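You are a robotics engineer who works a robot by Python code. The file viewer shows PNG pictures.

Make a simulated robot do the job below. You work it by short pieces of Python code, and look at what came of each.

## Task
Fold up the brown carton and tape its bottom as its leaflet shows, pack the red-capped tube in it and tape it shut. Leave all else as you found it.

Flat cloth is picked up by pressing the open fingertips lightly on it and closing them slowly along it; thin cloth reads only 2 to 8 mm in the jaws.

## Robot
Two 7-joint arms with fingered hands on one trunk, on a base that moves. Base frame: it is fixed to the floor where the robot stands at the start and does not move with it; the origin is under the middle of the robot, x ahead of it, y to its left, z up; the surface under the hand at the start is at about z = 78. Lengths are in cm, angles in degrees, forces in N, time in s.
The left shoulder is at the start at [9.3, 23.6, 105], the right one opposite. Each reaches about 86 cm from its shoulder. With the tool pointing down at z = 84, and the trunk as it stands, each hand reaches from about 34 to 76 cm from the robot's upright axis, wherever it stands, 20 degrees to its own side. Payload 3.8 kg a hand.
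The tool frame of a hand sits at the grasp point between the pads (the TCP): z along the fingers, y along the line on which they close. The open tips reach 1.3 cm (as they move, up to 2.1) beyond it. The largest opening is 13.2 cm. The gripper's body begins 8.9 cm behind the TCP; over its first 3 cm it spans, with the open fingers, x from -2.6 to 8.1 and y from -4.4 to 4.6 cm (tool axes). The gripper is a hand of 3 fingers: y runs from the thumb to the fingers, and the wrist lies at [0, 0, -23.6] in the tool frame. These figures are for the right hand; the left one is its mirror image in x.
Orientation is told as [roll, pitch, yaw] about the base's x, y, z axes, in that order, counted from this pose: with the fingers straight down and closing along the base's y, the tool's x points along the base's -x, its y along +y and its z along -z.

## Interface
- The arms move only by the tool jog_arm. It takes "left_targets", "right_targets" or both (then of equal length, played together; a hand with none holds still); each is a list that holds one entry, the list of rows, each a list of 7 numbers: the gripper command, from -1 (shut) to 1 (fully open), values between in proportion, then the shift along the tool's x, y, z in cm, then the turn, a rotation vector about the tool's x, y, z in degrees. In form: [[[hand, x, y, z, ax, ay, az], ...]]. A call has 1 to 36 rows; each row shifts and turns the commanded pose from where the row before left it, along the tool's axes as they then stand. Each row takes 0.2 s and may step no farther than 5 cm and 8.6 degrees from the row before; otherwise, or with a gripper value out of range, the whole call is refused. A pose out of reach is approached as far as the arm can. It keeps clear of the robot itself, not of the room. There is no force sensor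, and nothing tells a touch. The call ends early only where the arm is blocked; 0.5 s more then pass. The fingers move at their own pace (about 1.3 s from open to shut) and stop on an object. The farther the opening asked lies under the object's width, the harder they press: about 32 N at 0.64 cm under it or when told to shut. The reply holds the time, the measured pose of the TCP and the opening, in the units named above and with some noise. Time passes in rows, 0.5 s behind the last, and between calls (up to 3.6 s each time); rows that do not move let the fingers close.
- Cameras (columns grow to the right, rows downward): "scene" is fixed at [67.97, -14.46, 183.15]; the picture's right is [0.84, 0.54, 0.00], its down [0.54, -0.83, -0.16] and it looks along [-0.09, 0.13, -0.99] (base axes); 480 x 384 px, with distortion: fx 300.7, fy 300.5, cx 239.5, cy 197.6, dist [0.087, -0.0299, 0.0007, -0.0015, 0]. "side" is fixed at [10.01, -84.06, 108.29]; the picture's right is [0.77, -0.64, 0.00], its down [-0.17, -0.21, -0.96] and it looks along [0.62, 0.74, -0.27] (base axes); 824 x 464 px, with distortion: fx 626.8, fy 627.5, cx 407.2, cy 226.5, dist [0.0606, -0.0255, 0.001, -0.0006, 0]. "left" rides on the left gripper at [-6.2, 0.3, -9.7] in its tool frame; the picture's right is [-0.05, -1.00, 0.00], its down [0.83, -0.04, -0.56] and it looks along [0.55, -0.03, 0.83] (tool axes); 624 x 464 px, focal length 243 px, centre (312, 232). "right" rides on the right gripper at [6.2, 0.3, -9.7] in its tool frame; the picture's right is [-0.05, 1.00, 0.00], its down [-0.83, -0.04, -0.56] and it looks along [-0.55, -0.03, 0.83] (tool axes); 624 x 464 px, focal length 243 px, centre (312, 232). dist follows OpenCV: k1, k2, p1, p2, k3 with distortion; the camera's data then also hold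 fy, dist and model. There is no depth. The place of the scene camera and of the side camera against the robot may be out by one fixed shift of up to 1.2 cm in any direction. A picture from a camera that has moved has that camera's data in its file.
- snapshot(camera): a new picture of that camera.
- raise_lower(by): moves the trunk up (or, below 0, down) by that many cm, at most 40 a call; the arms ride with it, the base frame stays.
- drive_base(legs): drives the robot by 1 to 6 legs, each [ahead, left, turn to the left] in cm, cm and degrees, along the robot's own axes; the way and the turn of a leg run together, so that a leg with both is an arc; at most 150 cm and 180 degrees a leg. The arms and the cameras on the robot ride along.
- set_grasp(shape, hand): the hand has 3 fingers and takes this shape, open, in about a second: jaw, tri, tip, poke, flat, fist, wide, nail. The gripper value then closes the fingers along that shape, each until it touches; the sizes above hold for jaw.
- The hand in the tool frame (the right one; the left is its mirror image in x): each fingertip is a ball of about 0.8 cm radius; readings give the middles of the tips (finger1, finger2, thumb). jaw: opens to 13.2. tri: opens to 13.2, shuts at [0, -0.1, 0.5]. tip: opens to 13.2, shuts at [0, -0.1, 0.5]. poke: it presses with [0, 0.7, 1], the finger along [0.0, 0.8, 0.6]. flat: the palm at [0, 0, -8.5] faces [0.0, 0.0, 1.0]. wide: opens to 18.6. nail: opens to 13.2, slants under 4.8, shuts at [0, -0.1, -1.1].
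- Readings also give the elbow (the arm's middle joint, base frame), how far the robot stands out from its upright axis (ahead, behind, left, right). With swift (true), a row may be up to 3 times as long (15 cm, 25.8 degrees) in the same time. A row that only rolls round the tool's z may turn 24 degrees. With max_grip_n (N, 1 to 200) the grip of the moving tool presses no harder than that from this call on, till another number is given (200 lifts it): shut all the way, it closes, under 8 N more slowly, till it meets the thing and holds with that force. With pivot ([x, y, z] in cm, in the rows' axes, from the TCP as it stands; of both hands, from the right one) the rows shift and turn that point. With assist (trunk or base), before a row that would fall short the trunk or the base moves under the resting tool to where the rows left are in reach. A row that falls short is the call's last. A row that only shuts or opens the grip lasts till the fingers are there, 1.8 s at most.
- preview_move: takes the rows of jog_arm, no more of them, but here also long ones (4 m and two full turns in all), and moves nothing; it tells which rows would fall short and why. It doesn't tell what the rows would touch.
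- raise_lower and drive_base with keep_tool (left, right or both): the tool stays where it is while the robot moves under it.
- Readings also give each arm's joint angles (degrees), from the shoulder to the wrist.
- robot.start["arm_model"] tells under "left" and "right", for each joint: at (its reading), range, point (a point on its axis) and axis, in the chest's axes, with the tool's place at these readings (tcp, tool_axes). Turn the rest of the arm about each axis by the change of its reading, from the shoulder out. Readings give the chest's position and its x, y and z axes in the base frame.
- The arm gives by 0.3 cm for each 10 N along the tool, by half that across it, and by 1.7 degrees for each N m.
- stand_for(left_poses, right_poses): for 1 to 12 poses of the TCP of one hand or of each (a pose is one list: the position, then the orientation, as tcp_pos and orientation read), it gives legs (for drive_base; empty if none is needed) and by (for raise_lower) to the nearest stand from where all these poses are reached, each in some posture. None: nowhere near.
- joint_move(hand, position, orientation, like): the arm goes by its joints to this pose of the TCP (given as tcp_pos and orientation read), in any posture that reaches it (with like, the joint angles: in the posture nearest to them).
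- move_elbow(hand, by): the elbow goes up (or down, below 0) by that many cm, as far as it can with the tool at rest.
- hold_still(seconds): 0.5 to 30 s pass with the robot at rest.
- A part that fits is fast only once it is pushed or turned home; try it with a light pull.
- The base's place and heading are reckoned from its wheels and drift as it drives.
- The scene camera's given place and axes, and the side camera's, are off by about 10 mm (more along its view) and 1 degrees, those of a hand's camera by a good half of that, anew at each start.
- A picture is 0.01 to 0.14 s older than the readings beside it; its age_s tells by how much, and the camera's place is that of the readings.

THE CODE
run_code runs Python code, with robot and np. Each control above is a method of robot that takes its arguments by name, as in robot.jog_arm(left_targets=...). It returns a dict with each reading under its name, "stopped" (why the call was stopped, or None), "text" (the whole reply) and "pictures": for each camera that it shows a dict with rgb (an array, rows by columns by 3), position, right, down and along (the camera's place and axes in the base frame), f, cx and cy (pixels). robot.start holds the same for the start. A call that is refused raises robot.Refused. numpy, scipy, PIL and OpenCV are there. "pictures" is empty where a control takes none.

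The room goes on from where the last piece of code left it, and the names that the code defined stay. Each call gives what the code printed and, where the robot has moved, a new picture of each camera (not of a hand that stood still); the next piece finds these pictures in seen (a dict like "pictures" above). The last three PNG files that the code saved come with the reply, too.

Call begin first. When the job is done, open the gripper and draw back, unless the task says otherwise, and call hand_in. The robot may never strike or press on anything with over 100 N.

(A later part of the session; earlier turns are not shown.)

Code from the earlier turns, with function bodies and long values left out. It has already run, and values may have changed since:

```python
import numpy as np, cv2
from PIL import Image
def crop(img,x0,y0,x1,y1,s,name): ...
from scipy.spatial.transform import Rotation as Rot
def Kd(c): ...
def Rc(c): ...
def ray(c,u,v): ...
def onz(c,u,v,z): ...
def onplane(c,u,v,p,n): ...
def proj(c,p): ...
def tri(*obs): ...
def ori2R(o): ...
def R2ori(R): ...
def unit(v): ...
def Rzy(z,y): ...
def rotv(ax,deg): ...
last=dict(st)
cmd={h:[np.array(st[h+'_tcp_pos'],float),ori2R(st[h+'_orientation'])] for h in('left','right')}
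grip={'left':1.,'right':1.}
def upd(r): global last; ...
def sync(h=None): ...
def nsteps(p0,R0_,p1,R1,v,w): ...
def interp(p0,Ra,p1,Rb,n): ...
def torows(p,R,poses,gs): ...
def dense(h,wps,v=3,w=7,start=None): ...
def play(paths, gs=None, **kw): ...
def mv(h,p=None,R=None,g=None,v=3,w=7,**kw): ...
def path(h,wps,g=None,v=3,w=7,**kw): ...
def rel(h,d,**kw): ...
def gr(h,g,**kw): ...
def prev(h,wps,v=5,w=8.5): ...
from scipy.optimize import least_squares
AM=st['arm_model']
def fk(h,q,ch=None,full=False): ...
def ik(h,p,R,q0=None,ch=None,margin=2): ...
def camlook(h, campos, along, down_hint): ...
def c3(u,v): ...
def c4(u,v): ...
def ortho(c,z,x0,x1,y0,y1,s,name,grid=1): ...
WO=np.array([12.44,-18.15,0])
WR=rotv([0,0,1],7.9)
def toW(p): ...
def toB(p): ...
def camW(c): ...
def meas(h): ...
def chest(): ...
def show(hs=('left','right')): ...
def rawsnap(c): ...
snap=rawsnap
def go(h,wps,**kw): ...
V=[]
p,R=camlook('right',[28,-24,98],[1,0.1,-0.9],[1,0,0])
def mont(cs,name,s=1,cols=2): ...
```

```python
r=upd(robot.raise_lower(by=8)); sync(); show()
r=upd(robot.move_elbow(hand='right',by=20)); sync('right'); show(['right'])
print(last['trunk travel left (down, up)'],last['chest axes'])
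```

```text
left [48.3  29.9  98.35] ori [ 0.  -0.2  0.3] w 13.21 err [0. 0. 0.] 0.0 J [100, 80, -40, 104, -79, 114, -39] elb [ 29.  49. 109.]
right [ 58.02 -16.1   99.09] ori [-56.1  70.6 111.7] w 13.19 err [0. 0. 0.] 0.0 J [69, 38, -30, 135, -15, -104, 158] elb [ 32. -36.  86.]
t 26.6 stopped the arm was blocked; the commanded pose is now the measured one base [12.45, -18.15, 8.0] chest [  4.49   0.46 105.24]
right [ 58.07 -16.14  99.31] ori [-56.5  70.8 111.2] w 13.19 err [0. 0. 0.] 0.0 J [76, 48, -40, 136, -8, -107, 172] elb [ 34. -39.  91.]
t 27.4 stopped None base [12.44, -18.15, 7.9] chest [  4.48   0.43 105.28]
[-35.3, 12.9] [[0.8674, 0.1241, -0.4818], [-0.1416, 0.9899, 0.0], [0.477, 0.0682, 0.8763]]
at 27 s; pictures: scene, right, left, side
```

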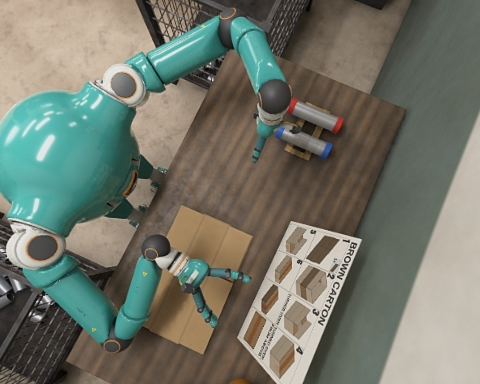

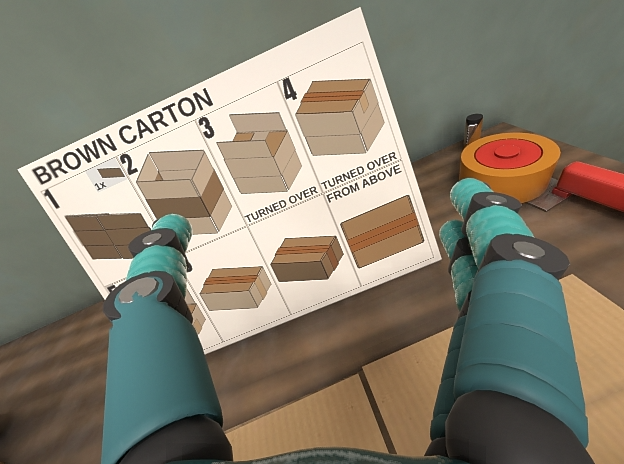

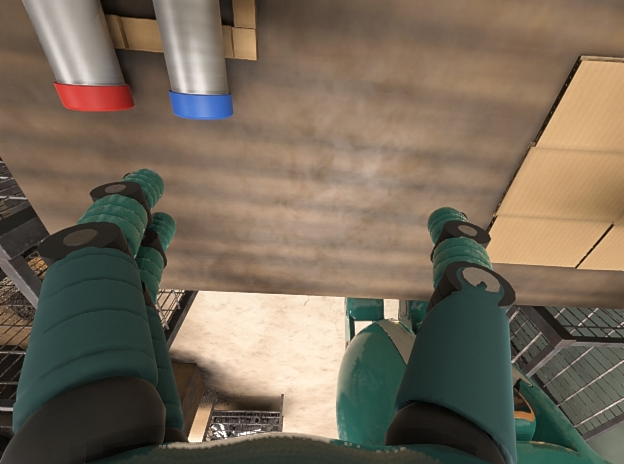

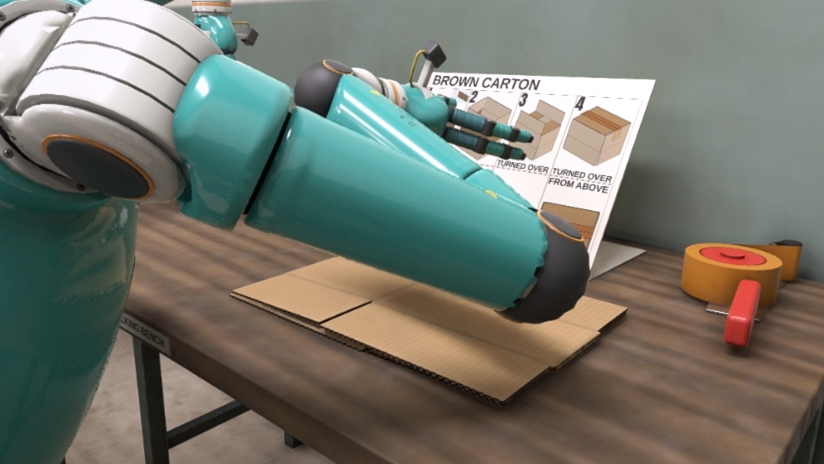

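```python
def elb(h): return toW(last[h+'_elbow'])
for i in range(3):
    p,R=cmd['right']
    ok=play({'right':[(p+np.array([0,0,1.0*k]),R@rotv([0,0,1],-20*k)) for k in (1,2)]} if False else {'right':[(p,R@rotv([0,0,1],-20*k)) for k in (1,2)]})
    show(['right'])
    if not ok or elb('right')[2]<89: break
r=upd(robot.move_elbow(hand='right',by=25)); sync('right'); show(['right'])
```

```text
right [ 58.14 -16.26  99.22] ori [  65.4   64.1 -123.1] w 13.19 err [ 0.06 -0.12 -0.09] 0.1 J [79, 51, -43, 136, -6, -107, 136] elb [ 34. -40.  93.]
t 28.2 stopped None base [12.44, -18.15, 7.9] chest [  4.46   0.26 105.22]
right [ 58.1  -16.08  99.1 ] ori [  78.5   25.4 -105.7] w 13.19 err [ 0.03  0.07 -0.21] 0.4 J [89, 58, -56, 136, 1, -107, 108] elb [ 35. -41.  98.]
t 29.1 stopped None base [12.44, -18.15, 7.9] chest [  4.44   0.25 105.26]
right [ 58.08 -16.17  99.14] ori [ 79.2 -13.6 -98.1] w 13.19 err [ 0.01 -0.02 -0.17] 0.2 J [100, 63, -68, 136, 7, -107, 79] elb [ 36. -42. 104.]
t 30.0 stopped None base [12.44, -18.15, 7.9] chest [  4.64   0.11 104.99]
right [ 58.   -16.17  99.05] ori [ 78.9 -13.6 -98.1] w 13.19 err [0. 0. 0.] 0.0 J [162, 48, -141, 136, 30, -88, 134] elb [ 33. -29. 128.]
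t 32.3 stopped None base [12.44, -18.15, 7.9] chest [  4.45   0.35 105.25]
at 32 s; pictures: scene, right, side
```

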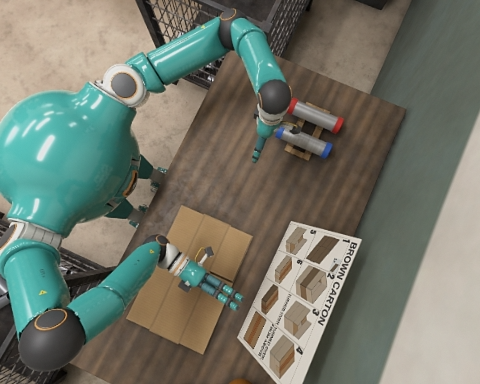

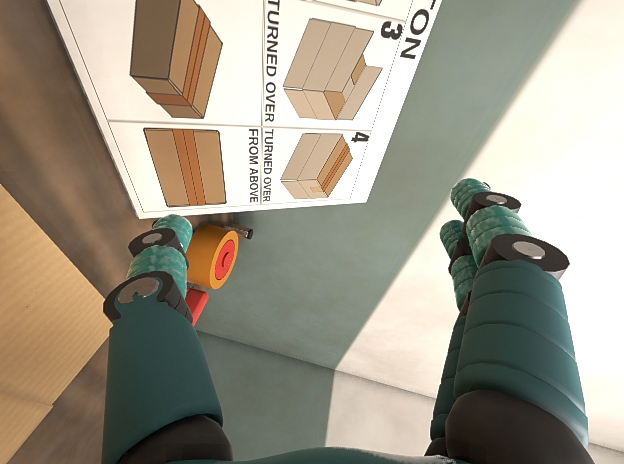

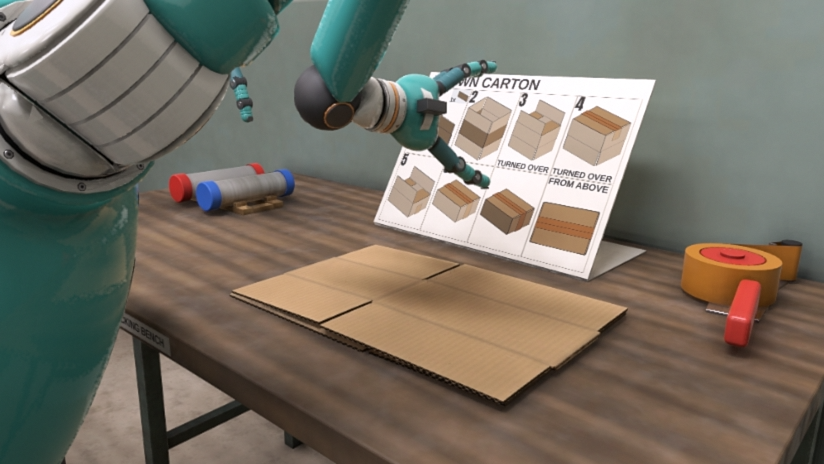

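```python
def _rod(a,t):
    K=np.array([[0,-a[2],a[1]],[a[2],0,-a[0]],[-a[1],a[0],0]]);return np.eye(3)+np.sin(t)*K+(1-np.cos(t))*K@K
AMn={h:dict(ax=[unit(a) for a in AM[h]['axis']],pt=np.array(AM[h]['point']),at=np.array(AM[h]['at']),tcp=np.array(AM[h]['tcp']),TR=Rot.from_matrix(np.array(AM[h]['tool_axes']).T).as_matrix(),rg=np.array(AM[h]['range'])) for h in('left','right')}
def fkj(h,q,ch):
    m=AMn[h];cp,cR=ch;R=cR.copy();t=cp.copy();ps=[];ax=[]
    for i in range(7):
        ps.append(R@m['pt'][i]+t);ax.append(R@m['ax'][i])
        Ri=_rod(m['ax'][i],np.radians(q[i]-m['at'][i]));t=t+R@(m['pt'][i]-Ri@m['pt'][i]);R=R@Ri
    p=R@m['tcp']+t;ps=np.array(ps);ax=np.array(ax)
    J=np.vstack([np.cross(ax,p-ps).T,ax.T*30])
    return p,R@m['TR'],J,ps
def ikstep(h,q,p,R,ch,it=12,mg=0.5):
    rg=AMn[h]['rg'];q=np.array(q,float)
    for k in range(it):
        a,b,J,ps=fkj(h,q,ch);e=np.r_[p-a,Rot.from_matrix(R@b.T).as_rotvec()*30]
        if np.linalg.norm(e)<0.02: break
        free=np.ones(7,bool)
        for _ in range(3):
            Jf=J*free;dq=np.degrees(Jf.T@np.linalg.solve(Jf@Jf.T+1.0*np.eye(6),e))
            dq*=min(1,15/np.abs(dq).max())
            bad=free&(((q+dq>rg[:,1]-mg)&(dq>0)&(q>rg[:,1]-mg-0.01))|((q+dq<rg[:,0]+mg)&(dq<0)&(q<rg[:,0]+mg+0.01)))
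            if not bad.any(): break
            free&=~bad
        q=np.clip(q+dq,rg[:,0]+mg,rg[:,1]-mg)
    a,b,J,ps=fkj(h,q,ch);e=np.r_[p-a,Rot.from_matrix(R@b.T).as_rotvec()*30]
    return q,float(np.linalg.norm(e)),ps
def simu(h,poses,q=None,ch=None,verbose=True):
    ch=ch or chest();ch=(ch[0],Rot.from_matrix(ch[1]).as_matrix());q=np.array(last[h+'_joint angles'] if q is None else q,float);rg=AMn[h]['rg']
    E=[];Q=[];EL=[];WRI=[]
    for p,R in poses:
        q,e,ps=ikstep(h,q,p,R,ch);E.append(e);Q.append(q);EL.append(ps[3]);WRI.append(ps[5])
    Q=np.array(Q);EL=np.array(EL);WRI=np.array(WRI);mar=np.minimum(Q-rg[:,0],rg[:,1]-Q).min(0)
    o=dict(err=max(E),q=q,Q=Q,el=EL,wr=WRI,mar=mar,E=E)
    if verbose: print('sim',h,'maxerr %.2f'%max(E),'min elbow z %.0f'%EL[:,2].min(),'min wrist z %.0f'%WRI[:,2].min(),'end elbow',EL[-1].round(0),'qend',q.round(0),'margins',mar.round(0))
    return o
ELMIN=91
def check(h,ps,verbose=False):
    o=simu(h,ps,verbose=False)
    bad=o['err']>0.5 or o['el'][:,2].min()<ELMIN or o['wr'][:,2].min()<84.5
    if bad or verbose: simu(h,ps)
    return not bad
def go(h,wps,g=None,v=3,w=7,verbose=False,**kw):
    ps=dense(h,wps,v,w)
    if not check(h,ps,verbose): print('NOT MOVED');return False
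    return play({h:ps},{h:grip[h] if g is None else g},**kw)
def go2(L,R_,gl=None,gr_=None,v=3,w=7,verbose=False,**kw):
    # synchronous waypoints for both hands
    pl=[];pr=[];a=tuple(cmd['left']);b=tuple(cmd['right'])
    for (p1,R1),(p2,R2) in zip(L,R_):
        p1=a[0] if p1 is None else np.array(p1,float);R1=a[1] if R1 is None else R1
        p2=b[0] if p2 is None else np.array(p2,float);R2=b[1] if R2 is None else R2
        n=max(nsteps(*a,p1,R1,v,w),nsteps(*b,p2,R2,v,w));pl+=interp(*a,p1,R1,n);pr+=interp(*b,p2,R2,n);a=(p1,R1);b=(p2,R2)
    if not(check('left',pl,verbose) and check('right',pr,verbose)): print('NOT MOVED');return False
    return play({'left':pl,'right':pr},{'left':grip['left'] if gl is None else gl,'right':grip['right'] if gr_ is None else gr_},**kw)
def postures(h,p,R,ch=None,n=40,seed=0):
    ch=ch or chest();ch=(ch[0],Rot.from_matrix(ch[1]).as_matrix());rg=AMn[h]['rg'];rs=np.random.RandomState(seed);out=[]
    for i in range(n):
        q,e,ps=ikstep(h,rg[:,0]+(rg[:,1]-rg[:,0])*(0.1+0.8*rs.rand(7)),np.array(p,float),R,ch,it=60)
        if e<0.1: out.append((np.minimum(q-rg[:,0],rg[:,1]-q).min(),q,ps[3],ps[5]))
    return sorted(out,key=lambda x:-x[0])
def showpost(h,p,R,k=4,**kw):
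    o=[x for x in postures(h,p,R,**kw) if x[2][2]>ELMIN]
    if not o: print('  none')
    for x in o[:k]: print('  margin %.0f'%x[0],x[1].round(0),'elbow',x[2].round(0),'wrist',x[3].round(0))
    return o
V=V[:2]+[V[3]]
V.append(snap('right'))
wp=[([52,-25,103],Rzy([0.5,0.2,-1],[0.7,0.7,0])),([45,-28,98],ori2R([0,-15,10]))]
go('right',wp,verbose=True);show(['right']);V.append(snap('right'))
```

```text
sim right maxerr 0.02 min elbow z 120 min wrist z 106 end elbow [ 19. -51. 120.] qend [ 168.   99. -121.  125.  105.  -79.  -47.] margins [ 0. 48.  3.  4. 57. 36. 45.]
right [ 44.96 -27.86  98.12] ori [ -0.1 -15.2  10. ] w 13.19 err [-0.04  0.14  0.12] 0.2 J [150, 100, -100, 125, 105, -83, -46] elb [ 20. -52. 118.]
t 36.4 stopped None base [12.44, -18.15, 7.9] chest [  4.44   0.38 105.2 ]
at 36 s; pictures: scene, right, side
```

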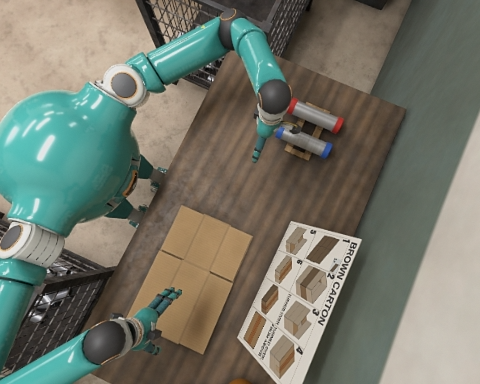

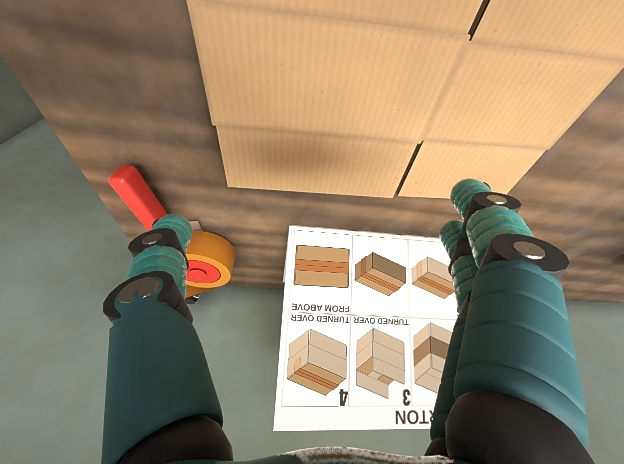

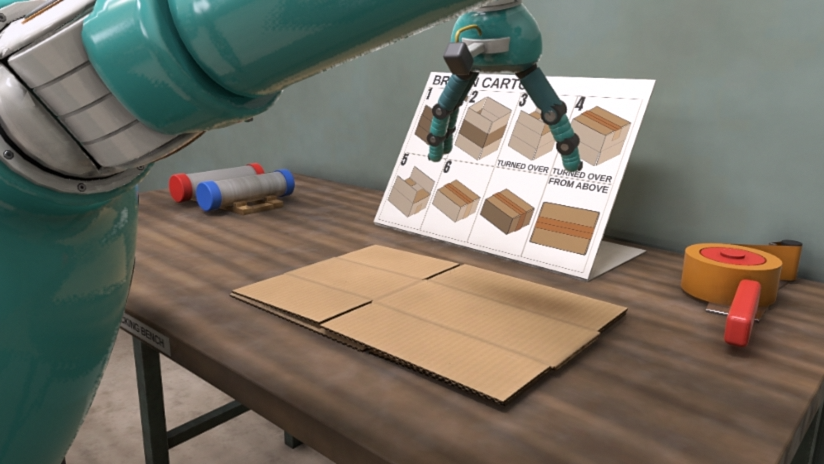

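```python
r=upd(robot.raise_lower(by=8)); sync(); show(); print(chest()[1],last['trunk travel left (down, up)'])
V.append(snap('right'))
p,R=camlook('left',[52,5,112],[0.35,-0.35,-1],[-1,-0.5,0]);print(p,R2ori(R))
go('left',[(p,R)],verbose=True);V.append(snap('left'));show(['left'])
```

```text
left [ 48.32  29.91 106.09] ori [-0.2 -0.3  0.2] w 13.21 err [0. 0. 0.] 0.0 J [90, 73, -39, 98, -84, 115, -42] elb [ 28.  48. 117.]
right [ 45.25 -27.9  105.85] ori [ -0.1 -15.1  10. ] w 13.19 err [0. 0. 0.] 0.0 J [94, 91, -50, 120, 100, -91, -45] elb [ 20. -51. 122.]
t 38.0 stopped None base [12.45, -18.15, 7.9] chest [  1.81   0.32 113.61]
[[ 0.95 -0.    0.32]
 [ 0.    1.    0.  ]
 [-0.32  0.    0.95]] [-43.3, 4.9]
[ 55.8    1.52 101.7 ] [-30.25 -38.67  44.14]
sim left maxerr 0.00 min elbow z 111 min wrist z 118 end elbow [ 38.  30. 111.] qend [  97.   36.  -60.  112. -141.  103.   27.] margins [ 73.  59.  87.  27.  23.   4. 137.]
left [ 55.84   1.65 101.78] ori [-30.1 -38.6  44.2] w 13.21 err [0.04 0.13 0.08] 0.2 J [102, 40, -66, 112, -136, 98, 32] elb [ 38.  31. 115.]
t 40.4 stopped None base [12.44, -18.15, 7.9] chest [  1.74   0.28 113.57]
at 40 s; pictures: scene, right, left, side
```

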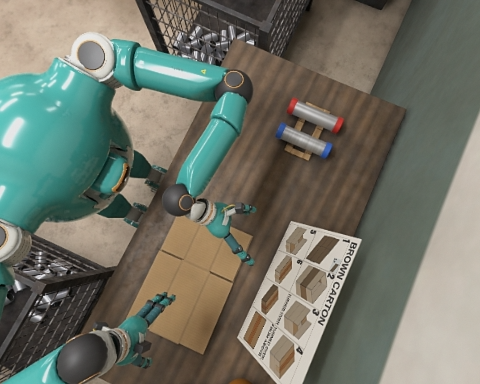

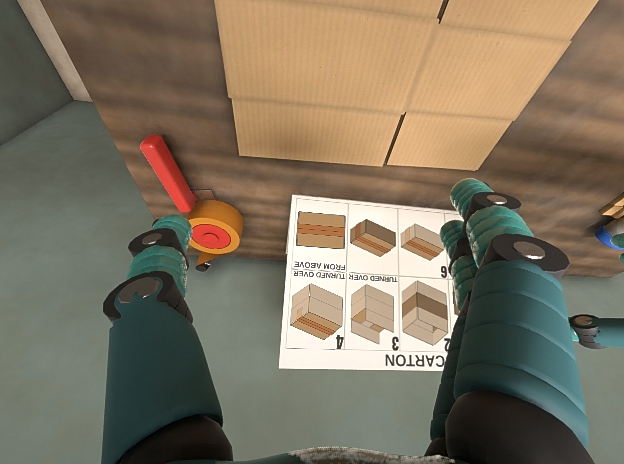

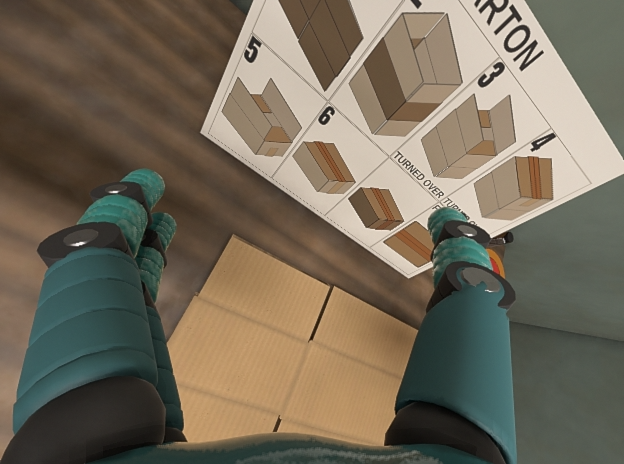

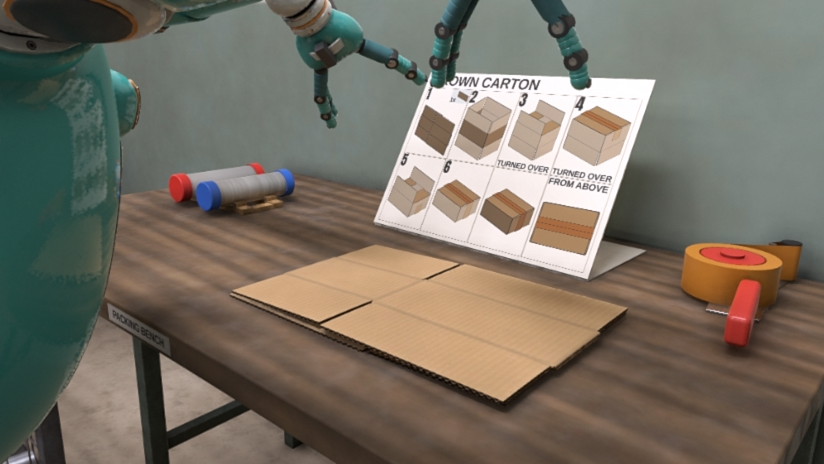

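```python
FS=[snap('scene'),snap('side')]
p,R=camlook('left',[52,8,104],[0.6,-0.6,-0.7],[0,-0.3,-1]);print(p,R2ori(R))
if go('left',[(p,R)],verbose=True):V.append(snap('left'))
p,R=camlook('left',[50,6,108],[0.3,-0.5,-1],[-0.2,1,0]);print(p,R2ori(R))
if go('left',[(p,R)],verbose=True):V.append(snap('left'))
p,R=camlook('left',[46,8,110],[0.4,-0.4,-1],[0.3,1,0]);print(p,R2ori(R))
if go('left',[(p,R)],verbose=True):V.append(snap('left'))
show(['left'])
go('left',[([50,22,102],ori2R([0,-10,20]))],verbose=True)
p,R=camlook('right',[48,-20,110],[0.4,0.1,-1],[0,-1,0]);print(p,R2ori(R))
if go('right',[(p,R)],verbose=True):V.append(snap('right'))
show()
print(len(V)); mont(V[6:],'a.png',0.8,3)
```

```text
[58.44  1.69 96.83] [-57.67 -76.76  23.53]
sim left maxerr 3.75 min elbow z 83 min wrist z 100 end elbow [14. 14. 84.] qend [  35.  -15.    5.  116. -153.   58. -115.] margins [43.  2. 32. 21.  0. 21. 57.]
NOT MOVED
[53.02  0.83 98.16] [  27.29  -58.85 -103.97]
sim left maxerr 0.01 min elbow z 114 min wrist z 109 end elbow [ 32.  41. 124.] qend [ 120.   64. -116.  108. -148.  -12.  -42.] margins [ 50.  65.  31.  17.  11.  21. 130.]
[ 49.94   3.78 100.03] [  38.25  -39.28 -135.56]
sim left maxerr 0.00 min elbow z 127 min wrist z 110 end elbow [ 30.  38. 132.] qend [ 140.   60. -136.  105. -158.  -29.  -53.] margins [ 30.  83.  11.  37.   6.  86. 119.]
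left [49.85  3.91 99.95] ori [  37.9  -39.3 -135.4] w 13.21 err [-0.09  0.12 -0.08] 0.3 J [140, 60, -137, 105, -158, -30, -53] elb [ 30.  38. 132.]
t 45.3 stopped None base [12.44, -18.15, 7.9] chest [  1.64   0.2  113.86]
sim left maxerr 1.21 min elbow z 133 min wrist z 115 end elbow [ 24.  35. 140.] qend [ 160.   57. -146.  107.  -52.   52.  -25.] margins [ 7. 78.  0. 19.  0. 63. 87.]
NOT MOVED
[ 52.27 -18.71  99.38] [ 29.08  34.39 -70.01]
sim right maxerr 0.00 min elbow z 117 min wrist z 116 end elbow [ 22. -52. 117.] qend [ 77.  86. -54. 109. 115. -50.  25.] margins [ 77.  58.  93.  26.  49.  25. 132.]
left [49.87  3.87 99.99] ori [  37.7  -39.4 -135.3] w 13.21 err [-0.07  0.09 -0.04] 0.5 J [142, 61, -137, 106, -158, -30, -52] elb [ 29.  38. 132.]
right [ 52.11 -18.66  99.74] ori [ 29.1  34.6 -70.1] w 13.19 err [-0.16  0.05  0.36] 0.2 J [79, 87, -54, 110, 116, -50, 25] elb [ 22. -52. 117.]
t 48.6 stopped None base [12.44, -18.15, 7.9] chest [  1.86   0.3  113.42]
10
at 49 s; pictures: scene, right, left, side, a.png
```

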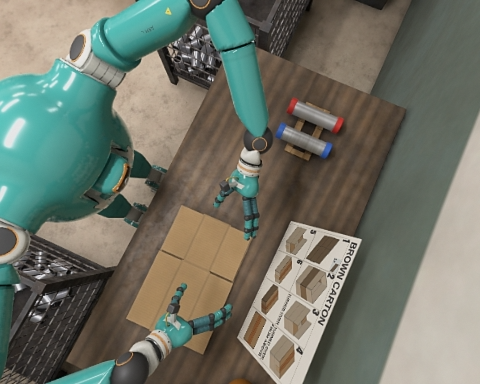

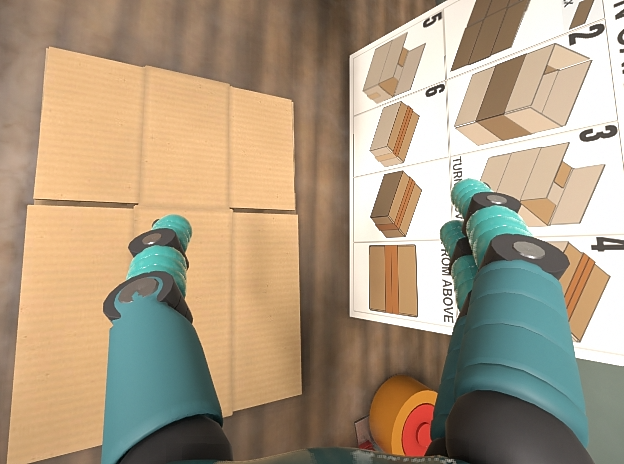

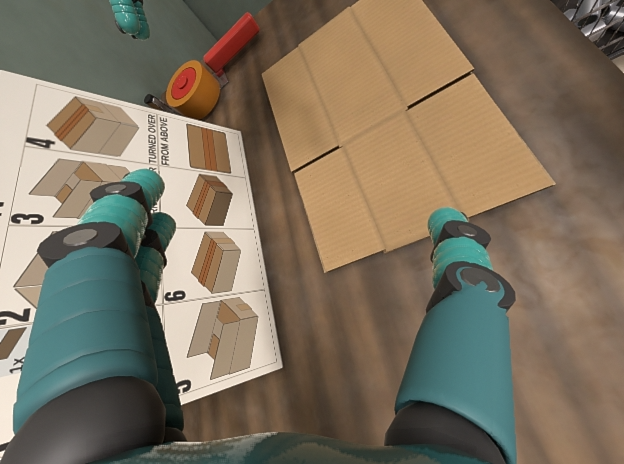

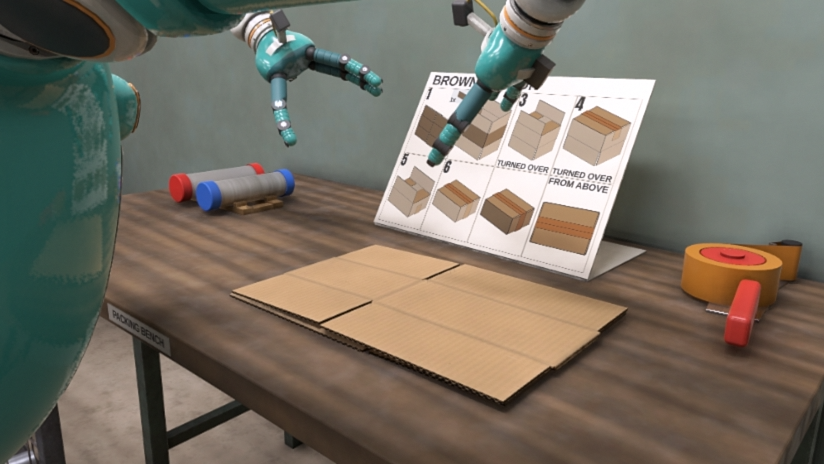

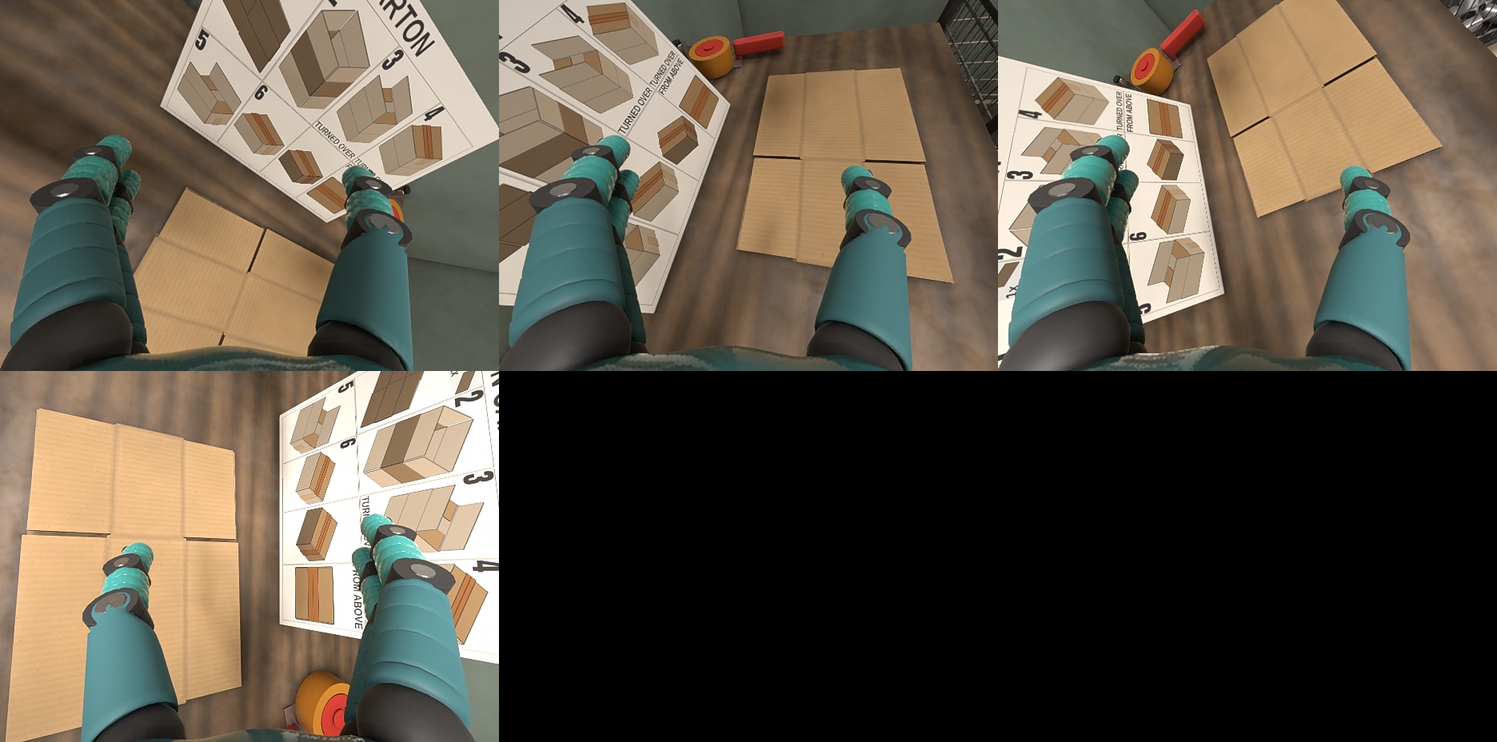

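```python
LTR=tri((V[1],500,72),(V[5],279,368),(V[6],622,175))[0]
LBR=tri((V[5],293,195),(V[6],410,277),(V[9],350,316),(V[0],360,89))[0]
LBL=tri((V[1],101,355),(V[6],201,133),(V[9],350,56),(V[0],61,83))[0]
print(LTR,LBR,LBL)
def projv(c,pp):
    q=(pp-np.array(c['position']))@Rc(c).T;K,d=Kd(c);z=np.maximum(q[:,2],1e-3);a=q[:,0]/z;b=q[:,1]/z;r2=a*a+b*b
    f=1+d[0]*r2+d[1]*r2*r2;a2=a*f+2*d[2]*a*b+d[3]*(r2+2*a*a);b2=b*f+d[2]*(r2+2*b*b)+2*d[3]*a*b
    return np.stack([K[0,0]*a2+K[0,2],K[1,1]*b2+K[1,2]],-1)
def rect(c,O,e1,e2,w,h,s):
    A,B=np.meshgrid(np.arange(int(w*s))/s,np.arange(int(h*s))/s)
    pp=O+A.reshape(-1,1)*e1+B.reshape(-1,1)*e2;uv=projv(c,pp).astype(np.float32)
    return cv2.remap(np.ascontiguousarray(c['rgb']).astype(np.uint8),uv[:,0].reshape(A.shape),uv[:,1].reshape(A.shape),cv2.INTER_CUBIC)
e1=unit(LBR-LBL);e2=unit((LBR-LTR)-e1*np.dot(LBR-LTR,e1));O=LTR-e1*np.linalg.norm(LBR-LBL)-2*e1-2*e2;sL=12
VV=V+FS
RI=[rect(c,O,e1,e2,46,34,sL) for c in VV]
mont(RI,'a.png',0.7,4)
```

```text
[ 80.48 -28.57 103.88] [ 66.6  -28.72  77.77] [68.   14.03 76.85]
at 49 s; pictures: a.png
```

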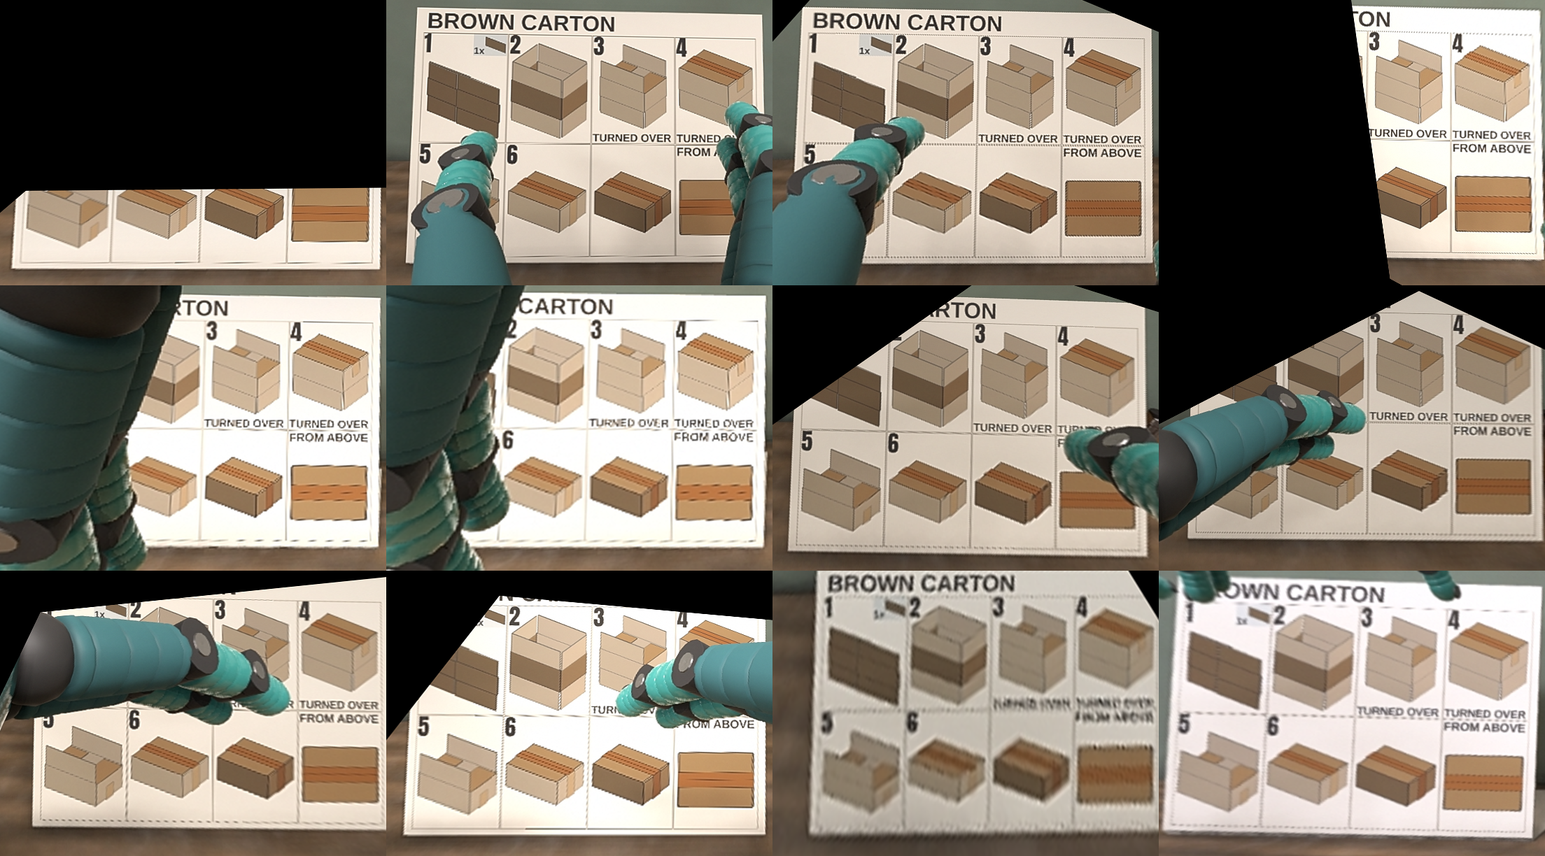

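```python
def gray(i): return cv2.GaussianBlur(cv2.cvtColor(i,cv2.COLOR_RGB2GRAY).astype(np.float32),(0,0),1.5)
def match(T,I,x,y,r,sr):
    if min(x,y)<r or x+r>=T.shape[1] or y+r>=T.shape[0]: return None
    t=T[y-r:y+r+1,x-r:x+r+1];x0=max(0,x-r-sr);y0=max(0,y-r-sr)
    res=cv2.matchTemplate(I[y0:y+r+sr+1,x0:x+r+sr+1],t,cv2.TM_CCOEFF_NORMED);_,m,_,(u,v)=cv2.minMaxLoc(res)
    if u in(0,res.shape[1]-1) or v in(0,res.shape[0]-1): return None
    du=(res[v,u-1]-res[v,u+1])/(2*(res[v,u-1]-2*m+res[v,u+1]));dv=(res[v-1,u]-res[v+1,u])/(2*(res[v-1,u]-2*m+res[v+1,u]))
    return x0+u+du+r,y0+v+dv+r,m
obs=[];X0=[]
T=gray(RI[11]);GI=[gray(i) for i in RI]
fp=cv2.goodFeaturesToTrack(T,70,0.03,32,blockSize=9).reshape(-1,2).astype(int)
for x,y in fp:
    if y<40: continue
    o=[]
    for k,I in enumerate(GI):
        m=match(T,I,x,y,20,36)
        if m and m[2]>0.85: o.append((k,projv(VV[k],(O+m[0]/sL*e1+m[1]/sL*e2)[None])[0]))
    if len(o)>=4:
        for k,uv in o: obs.append((k,len(X0),uv))
        X0.append(O+x/sL*e1+y/sL*e2)
nL=len(X0)
# carton corners, hand-picked then refined
def sub(c,u,v):
    g=cv2.cvtColor(np.asarray(c['rgb']).astype(np.uint8),cv2.COLOR_RGB2GRAY);p=np.array([[[u,v]]],np.float32)
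    cv2.cornerSubPix(g,p,(3,3),(-1,-1),(3,30,0.01));q=p[0,0]
    return q if np.linalg.norm(q-[u,v])<2.5 else np.array([u,v],float)
car={'FR':{4:(228,186),5:(240,156),9:(301,394),8:(262,74),7:(337,95),10:(203,353),11:(626,308)},
'FL':{5:(479,169),6:(233,234),9:(291,101),8:(325,272),7:(298,312),10:(252,233),11:(375,244)},
'NL':{9:(47,48),8:(554,184),7:(567,354),10:(183,206),11:(230,292)},
'NR':{7:(502,86),10:(127,317),11:(503,401)}}
for n,d in car.items():
    p,e=tri(*[(VV[k],*uv) for k,uv in d.items()]);print(n,p,e)
    for k,uv in d.items(): obs.append((k,len(X0),sub(VV[k],*uv)))
    X0.append(p)
X0=np.array(X0);names=['left','right','scene','side']
def adj(c,d):
    c=dict(c);M=Rc(c).T;c['position']=np.array(c['position'])+M@d[:3];M=M@Rot.from_rotvec(np.radians(d[3:])).as_matrix()
    c['right'],c['down'],c['along']=M.T;return c
ok_=np.array([o[0] for o in obs]);oi=np.array([o[1] for o in obs]);ouv=np.array([o[2] for o in obs])
def resid(x):
    C=x[:24].reshape(4,6);Dv=x[24:84].reshape(10,6);X=x[84:].reshape(-1,3);r=np.zeros((len(obs),2))
    for k,c in enumerate(VV):
        c=adj(c,C[names.index(c['name'])]+(Dv[k] if k<10 else 0));m=ok_==k
        r[m]=projv(c,X[oi[m]])-ouv[m]
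    return np.r_[r.ravel()/0.5,(C/np.array([[.6]*3+[.6]*3]*2+[[2]*3+[1.5]*3]*2)).ravel(),(Dv/np.array([.05]*3+[.08]*3)).ravel()]
x0=np.r_[np.zeros(84),X0.ravel()]
sol=least_squares(resid,x0,loss='soft_l1',f_scale=2)
CAL=dict(zip(names,sol.x[:24].reshape(4,6)));print(CAL);X=sol.x[84:].reshape(-1,3);print(X[nL:]);print(sol.x[24:84].reshape(10,6))
r=resid(sol.x)[:2*len(obs)].reshape(-1,2)*.5;print(len(obs),[ (int((ok_==k).sum()),round(float(np.median(np.linalg.norm(r[ok_==k],axis=1))),2)) for k in range(12)])
```

```text
FR [ 58.78 -37.85  79.23] [0.28, 0.57, 0.18, 0.55, 0.56, 1.02, 1.09]
FL [57.44  2.56 78.53] [0.43, 0.97, 0.38, 0.84, 0.86, 0.7, 1.23]
NL [30.75  1.51 77.95] [0.29, 0.22, 0.41, 1.51, 1.71]
NR [ 31.5  -38.9   78.59] [0.17, 0.84, 1.0]
{'left': array([ 0.56,  0.01, -0.58, -0.78,  0.52, -0.75]), 'right': array([-0.25,  0.07, -0.67,  0.25,  0.18,  0.28]), 'scene': array([ 1.36, -2.96,  0.17, -0.69, -0.7 ,  0.32]), 'side': array([ 0.06, -0.61,  0.69, -0.06,  0.38, -0.38])}
[[ 58.49 -37.85  79.26]
 [ 57.28   2.72  78.67]
 [ 30.16   1.94  78.64]
 [ 31.15 -38.43  79.27]]
[[ 0.   -0.05  0.08 -0.03  0.02  0.07]
 [ 0.01 -0.07 -0.    0.09  0.06 -0.02]
 [-0.01  0.02  0.03 -0.02  0.01  0.  ]
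 [-0.02  0.1  -0.05  0.01 -0.03 -0.09]
 [ 0.02 -0.01 -0.03 -0.03  0.07  0.01]
 [-0.02  0.01  0.04 -0.03 -0.07  0.11]
 [-0.02 -0.03  0.04  0.06  0.09  0.02]
 [ 0.05  0.01 -0.03 -0.15 -0.06 -0.02]
 [-0.03  0.02 -0.01  0.04 -0.01 -0.01]
 [ 0.01  0.01 -0.06  0.02 -0.07 -0.07]]
484 [(13, 0.35), (44, 0.27), (46, 0.16), (31, 0.33), (38, 0.21), (43, 0.16), (49, 0.44), (42, 0.59), (33, 0.24), (43, 0.35), (43, 0.28), (59, 0.23)]
at 49 s; pictures: none, as the robot has not moved
```

```python
LEAF=dict(O=O,e1=e1,e2=e2,s=sL,T=T,fp=fp,X=X[:nL].copy(),X0=X0[:nL].copy())
def snap(n):
    c=rawsnap(n);return adj(c,CAL[n])
def cam(n):
    c=camW(seen[n]);c['name']=n;return adj(c,CAL[n])
r=upd(robot.drive_base(legs=[[-15,-10,0]])); sync(); show()
print('left');o=showpost('left',[45,-8,92],ori2R([0,0,0]))
o=showpost('left',[45,-8,92],ori2R([0,0,-90]))
o=showpost('left',[45,-8,92],ori2R([0,0,180]))
print('right');o=showpost('right',[30,-30,80],ori2R([0,-30,0]))
o=showpost('right',[30,-30,80],ori2R([0,-30,0])@rotv([0,0,1],90))
o=showpost('right',[30,-30,80],ori2R([0,-30,0])@rotv([0,0,1],-90))
```

```text
left [ 35.09  -5.97 100.05] ori [  37.7  -39.5 -135.6] w 13.21 err [0. 0. 0.] 0.0 J [142, 61, -137, 106, -158, -30, -52] elb [ 15.  28. 132.]
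right [ 37.14 -28.58  99.61] ori [ 29.2  34.5 -70.3] w 13.19 err [0. 0. 0.] 0.0 J [79, 87, -54, 110, 116, -50, 25] elb [  6. -62. 116.]
t 50.7 stopped None base [-1.26, -29.25, 8.1] chest [-12.96  -9.27 113.4 ]
left
code17:21: RuntimeWarning: divide by zero encountered in scalar divide
  dq*=min(1,15/np.abs(dq).max())
  margin 33 [ 126.   25. -114.   55.  -52.   72.  -46.] elbow [ 23.  11. 123.] wrist [ 45.  -8. 116.]
  margin 31 [115.  28. -88.  55. -77.  84. -40.] elbow [ 24.  13. 118.] wrist [ 45.  -8. 116.]
  margin 25 [109.  27. -74.  55. -88.  90. -39.] elbow [ 24.  13. 115.] wrist [ 45.  -8. 116.]
  margin 21 [106.  26. -67.  55. -95.  94. -39.] elbow [ 24.  13. 114.] wrist [ 45.  -8. 116.]
  margin 38 [ 121.   27. -102.   55.  -63.   77. -132.] elbow [ 23.  12. 121.] wrist [ 45.  -8. 116.]
  margin 38 [ 124.   26. -109.   55.  -57.   74. -134.] elbow [ 23.  11. 122.] wrist [ 45.  -8. 116.]
  margin 28 [ 112.   27.  -82.   55.  -82.   87. -129.] elbow [ 24.  13. 117.] wrist [ 45.  -8. 116.]
  margin 27 [111.  27. -80.  55.  97. -88.  51.] elbow [ 24.  13. 117.] wrist [ 45.  -8. 116.]
  margin 30 [113.  28. -84.  55. 100. -85. -39.] elbow [ 24.  13. 117.] wrist [ 45.  -8. 116.]
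  margin 29 [112.  27. -83.  55. -81.  86. 141.] elbow [ 24.  13. 117.] wrist [ 45.  -8. 116.]
  margin 20 [105.  25. -66.  55.  84. -95. -39.] elbow [ 24.  13. 114.] wrist [ 45.  -8. 116.]
  margin 17 [ 103.   24.  -60.   55. -102.   98.  140.] elbow [ 24.  13. 112.] wrist [ 45.  -8. 116.]
right
  margin 12 [ 37.  47. -29. 132.  27. -96. -34.] elbow [  3. -54.  91.] wrist [ 18. -30. 100.]
  margin 12 [ 44.  56. -39. 132.  31. -90. -24.] elbow [  5. -57.  96.] wrist [ 18. -30. 100.]
  margin 11 [ 111.   67. -122.  133.   33.  -58.   24.] elbow [ 17. -53. 120.] wrist [ 18. -30. 100.]
  margin 11 [ 60.  67. -60. 133.  36. -80.  -9.] elbow [  9. -58. 104.] wrist [ 18. -30. 100.]
  margin 12 [ 37.  49. -30. 132.  28. -95.  58.] elbow [  3. -54.  92.] wrist [ 18. -30. 100.]
  margin 12 [  41.   53.  -35.  132. -150.   92. -117.] elbow [  4. -56.  94.] wrist [ 18. -30. 100.]
  margin 12 [  37.   48.  -30.  132. -152.   95. -123.] elbow [  3. -54.  92.] wrist [ 18. -30. 100.]
  margin 11 [ 119.   62. -132.  133. -149.   54.  -58.] elbow [ 18. -50. 123.] wrist [ 18. -30. 100.]
  margin 12 [  41.   53.  -35.  132.   30.  -92. -117.] elbow [  5. -56.  94.] wrist [ 18. -30. 100.]
  margin 12 [  46.   59.  -42.  132.   32.  -88. -111.] elbow [  6. -57.  97.] wrist [ 18. -30. 100.]
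  margin 11 [ 117.   63. -129.  133.   32.  -55.  -60.] elbow [ 17. -51. 122.] wrist [ 18. -30. 100.]
  margin 11 [  53.   64.  -52.  133.   35.  -84. -104.] elbow [  8. -58. 101.] wrist [ 18. -30. 100.]
at 51 s; pictures: scene, right, left, side
```

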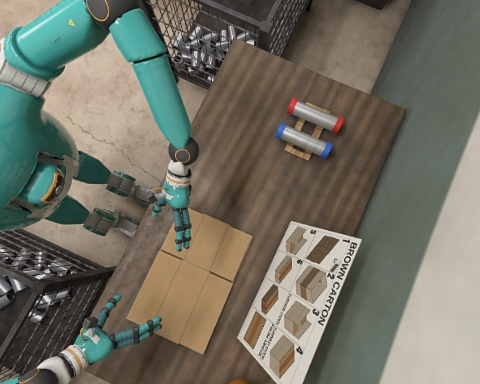

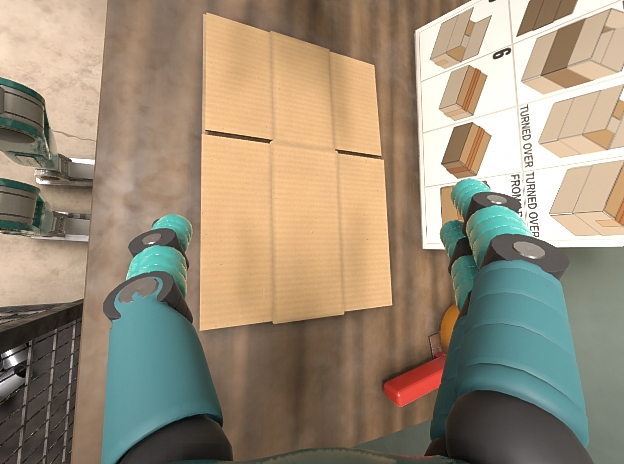

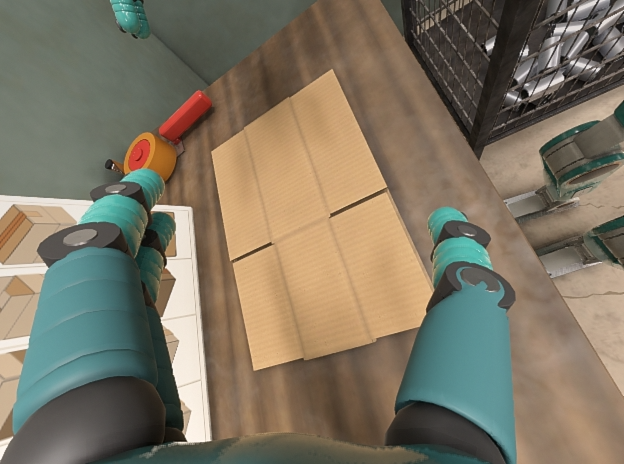

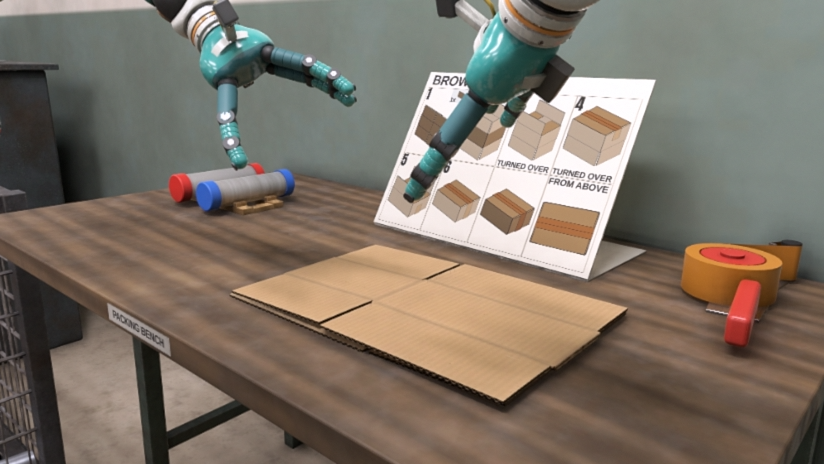

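```python
def mark(c,pts,name,box=None,s=3,col=(255,0,0)):
    im=Image.fromarray(np.asarray(c['rgb']).astype(np.uint8));box=box or (0,0)+im.size
    a=np.array(im.crop(box).resize((int((box[2]-box[0])*s),int((box[3]-box[1])*s)),Image.LANCZOS))
    if len(pts):
        for i,uv in enumerate(projv(c,np.array(pts,float))):
            q=(int((uv[0]+.5-box[0])*s),int((uv[1]+.5-box[1])*s))
            if abs(q[0])<1e4 and abs(q[1])<1e4: cv2.circle(a,q,3,col,-1);cv2.putText(a,str(i),(q[0]+4,q[1]-4),0,0.5,(255,255,0),1)
    if name: Image.fromarray(a).save(name)
    return a
def tips(h):
    p,R=meas(h);return p+np.array(last[h+'_fingertips'])@R.T
def tp(h,x): p,R=meas(h);return p+R@np.array(x,float)
pts=list(tips('right'))+[tp('right',[6.2,.3,-9.7]),tp('right',[0,0,-23.6])]+list(tips('left'))+[tp('left',[-6.2,.3,-9.7])]
mark(cam('side'),pts,'a.png',(130,0,620,220),3);mark(cam('scene'),pts,'b.png',(20,130,240,384),4.5)
```

```text
at 51 s; pictures: a.png, b.png
```

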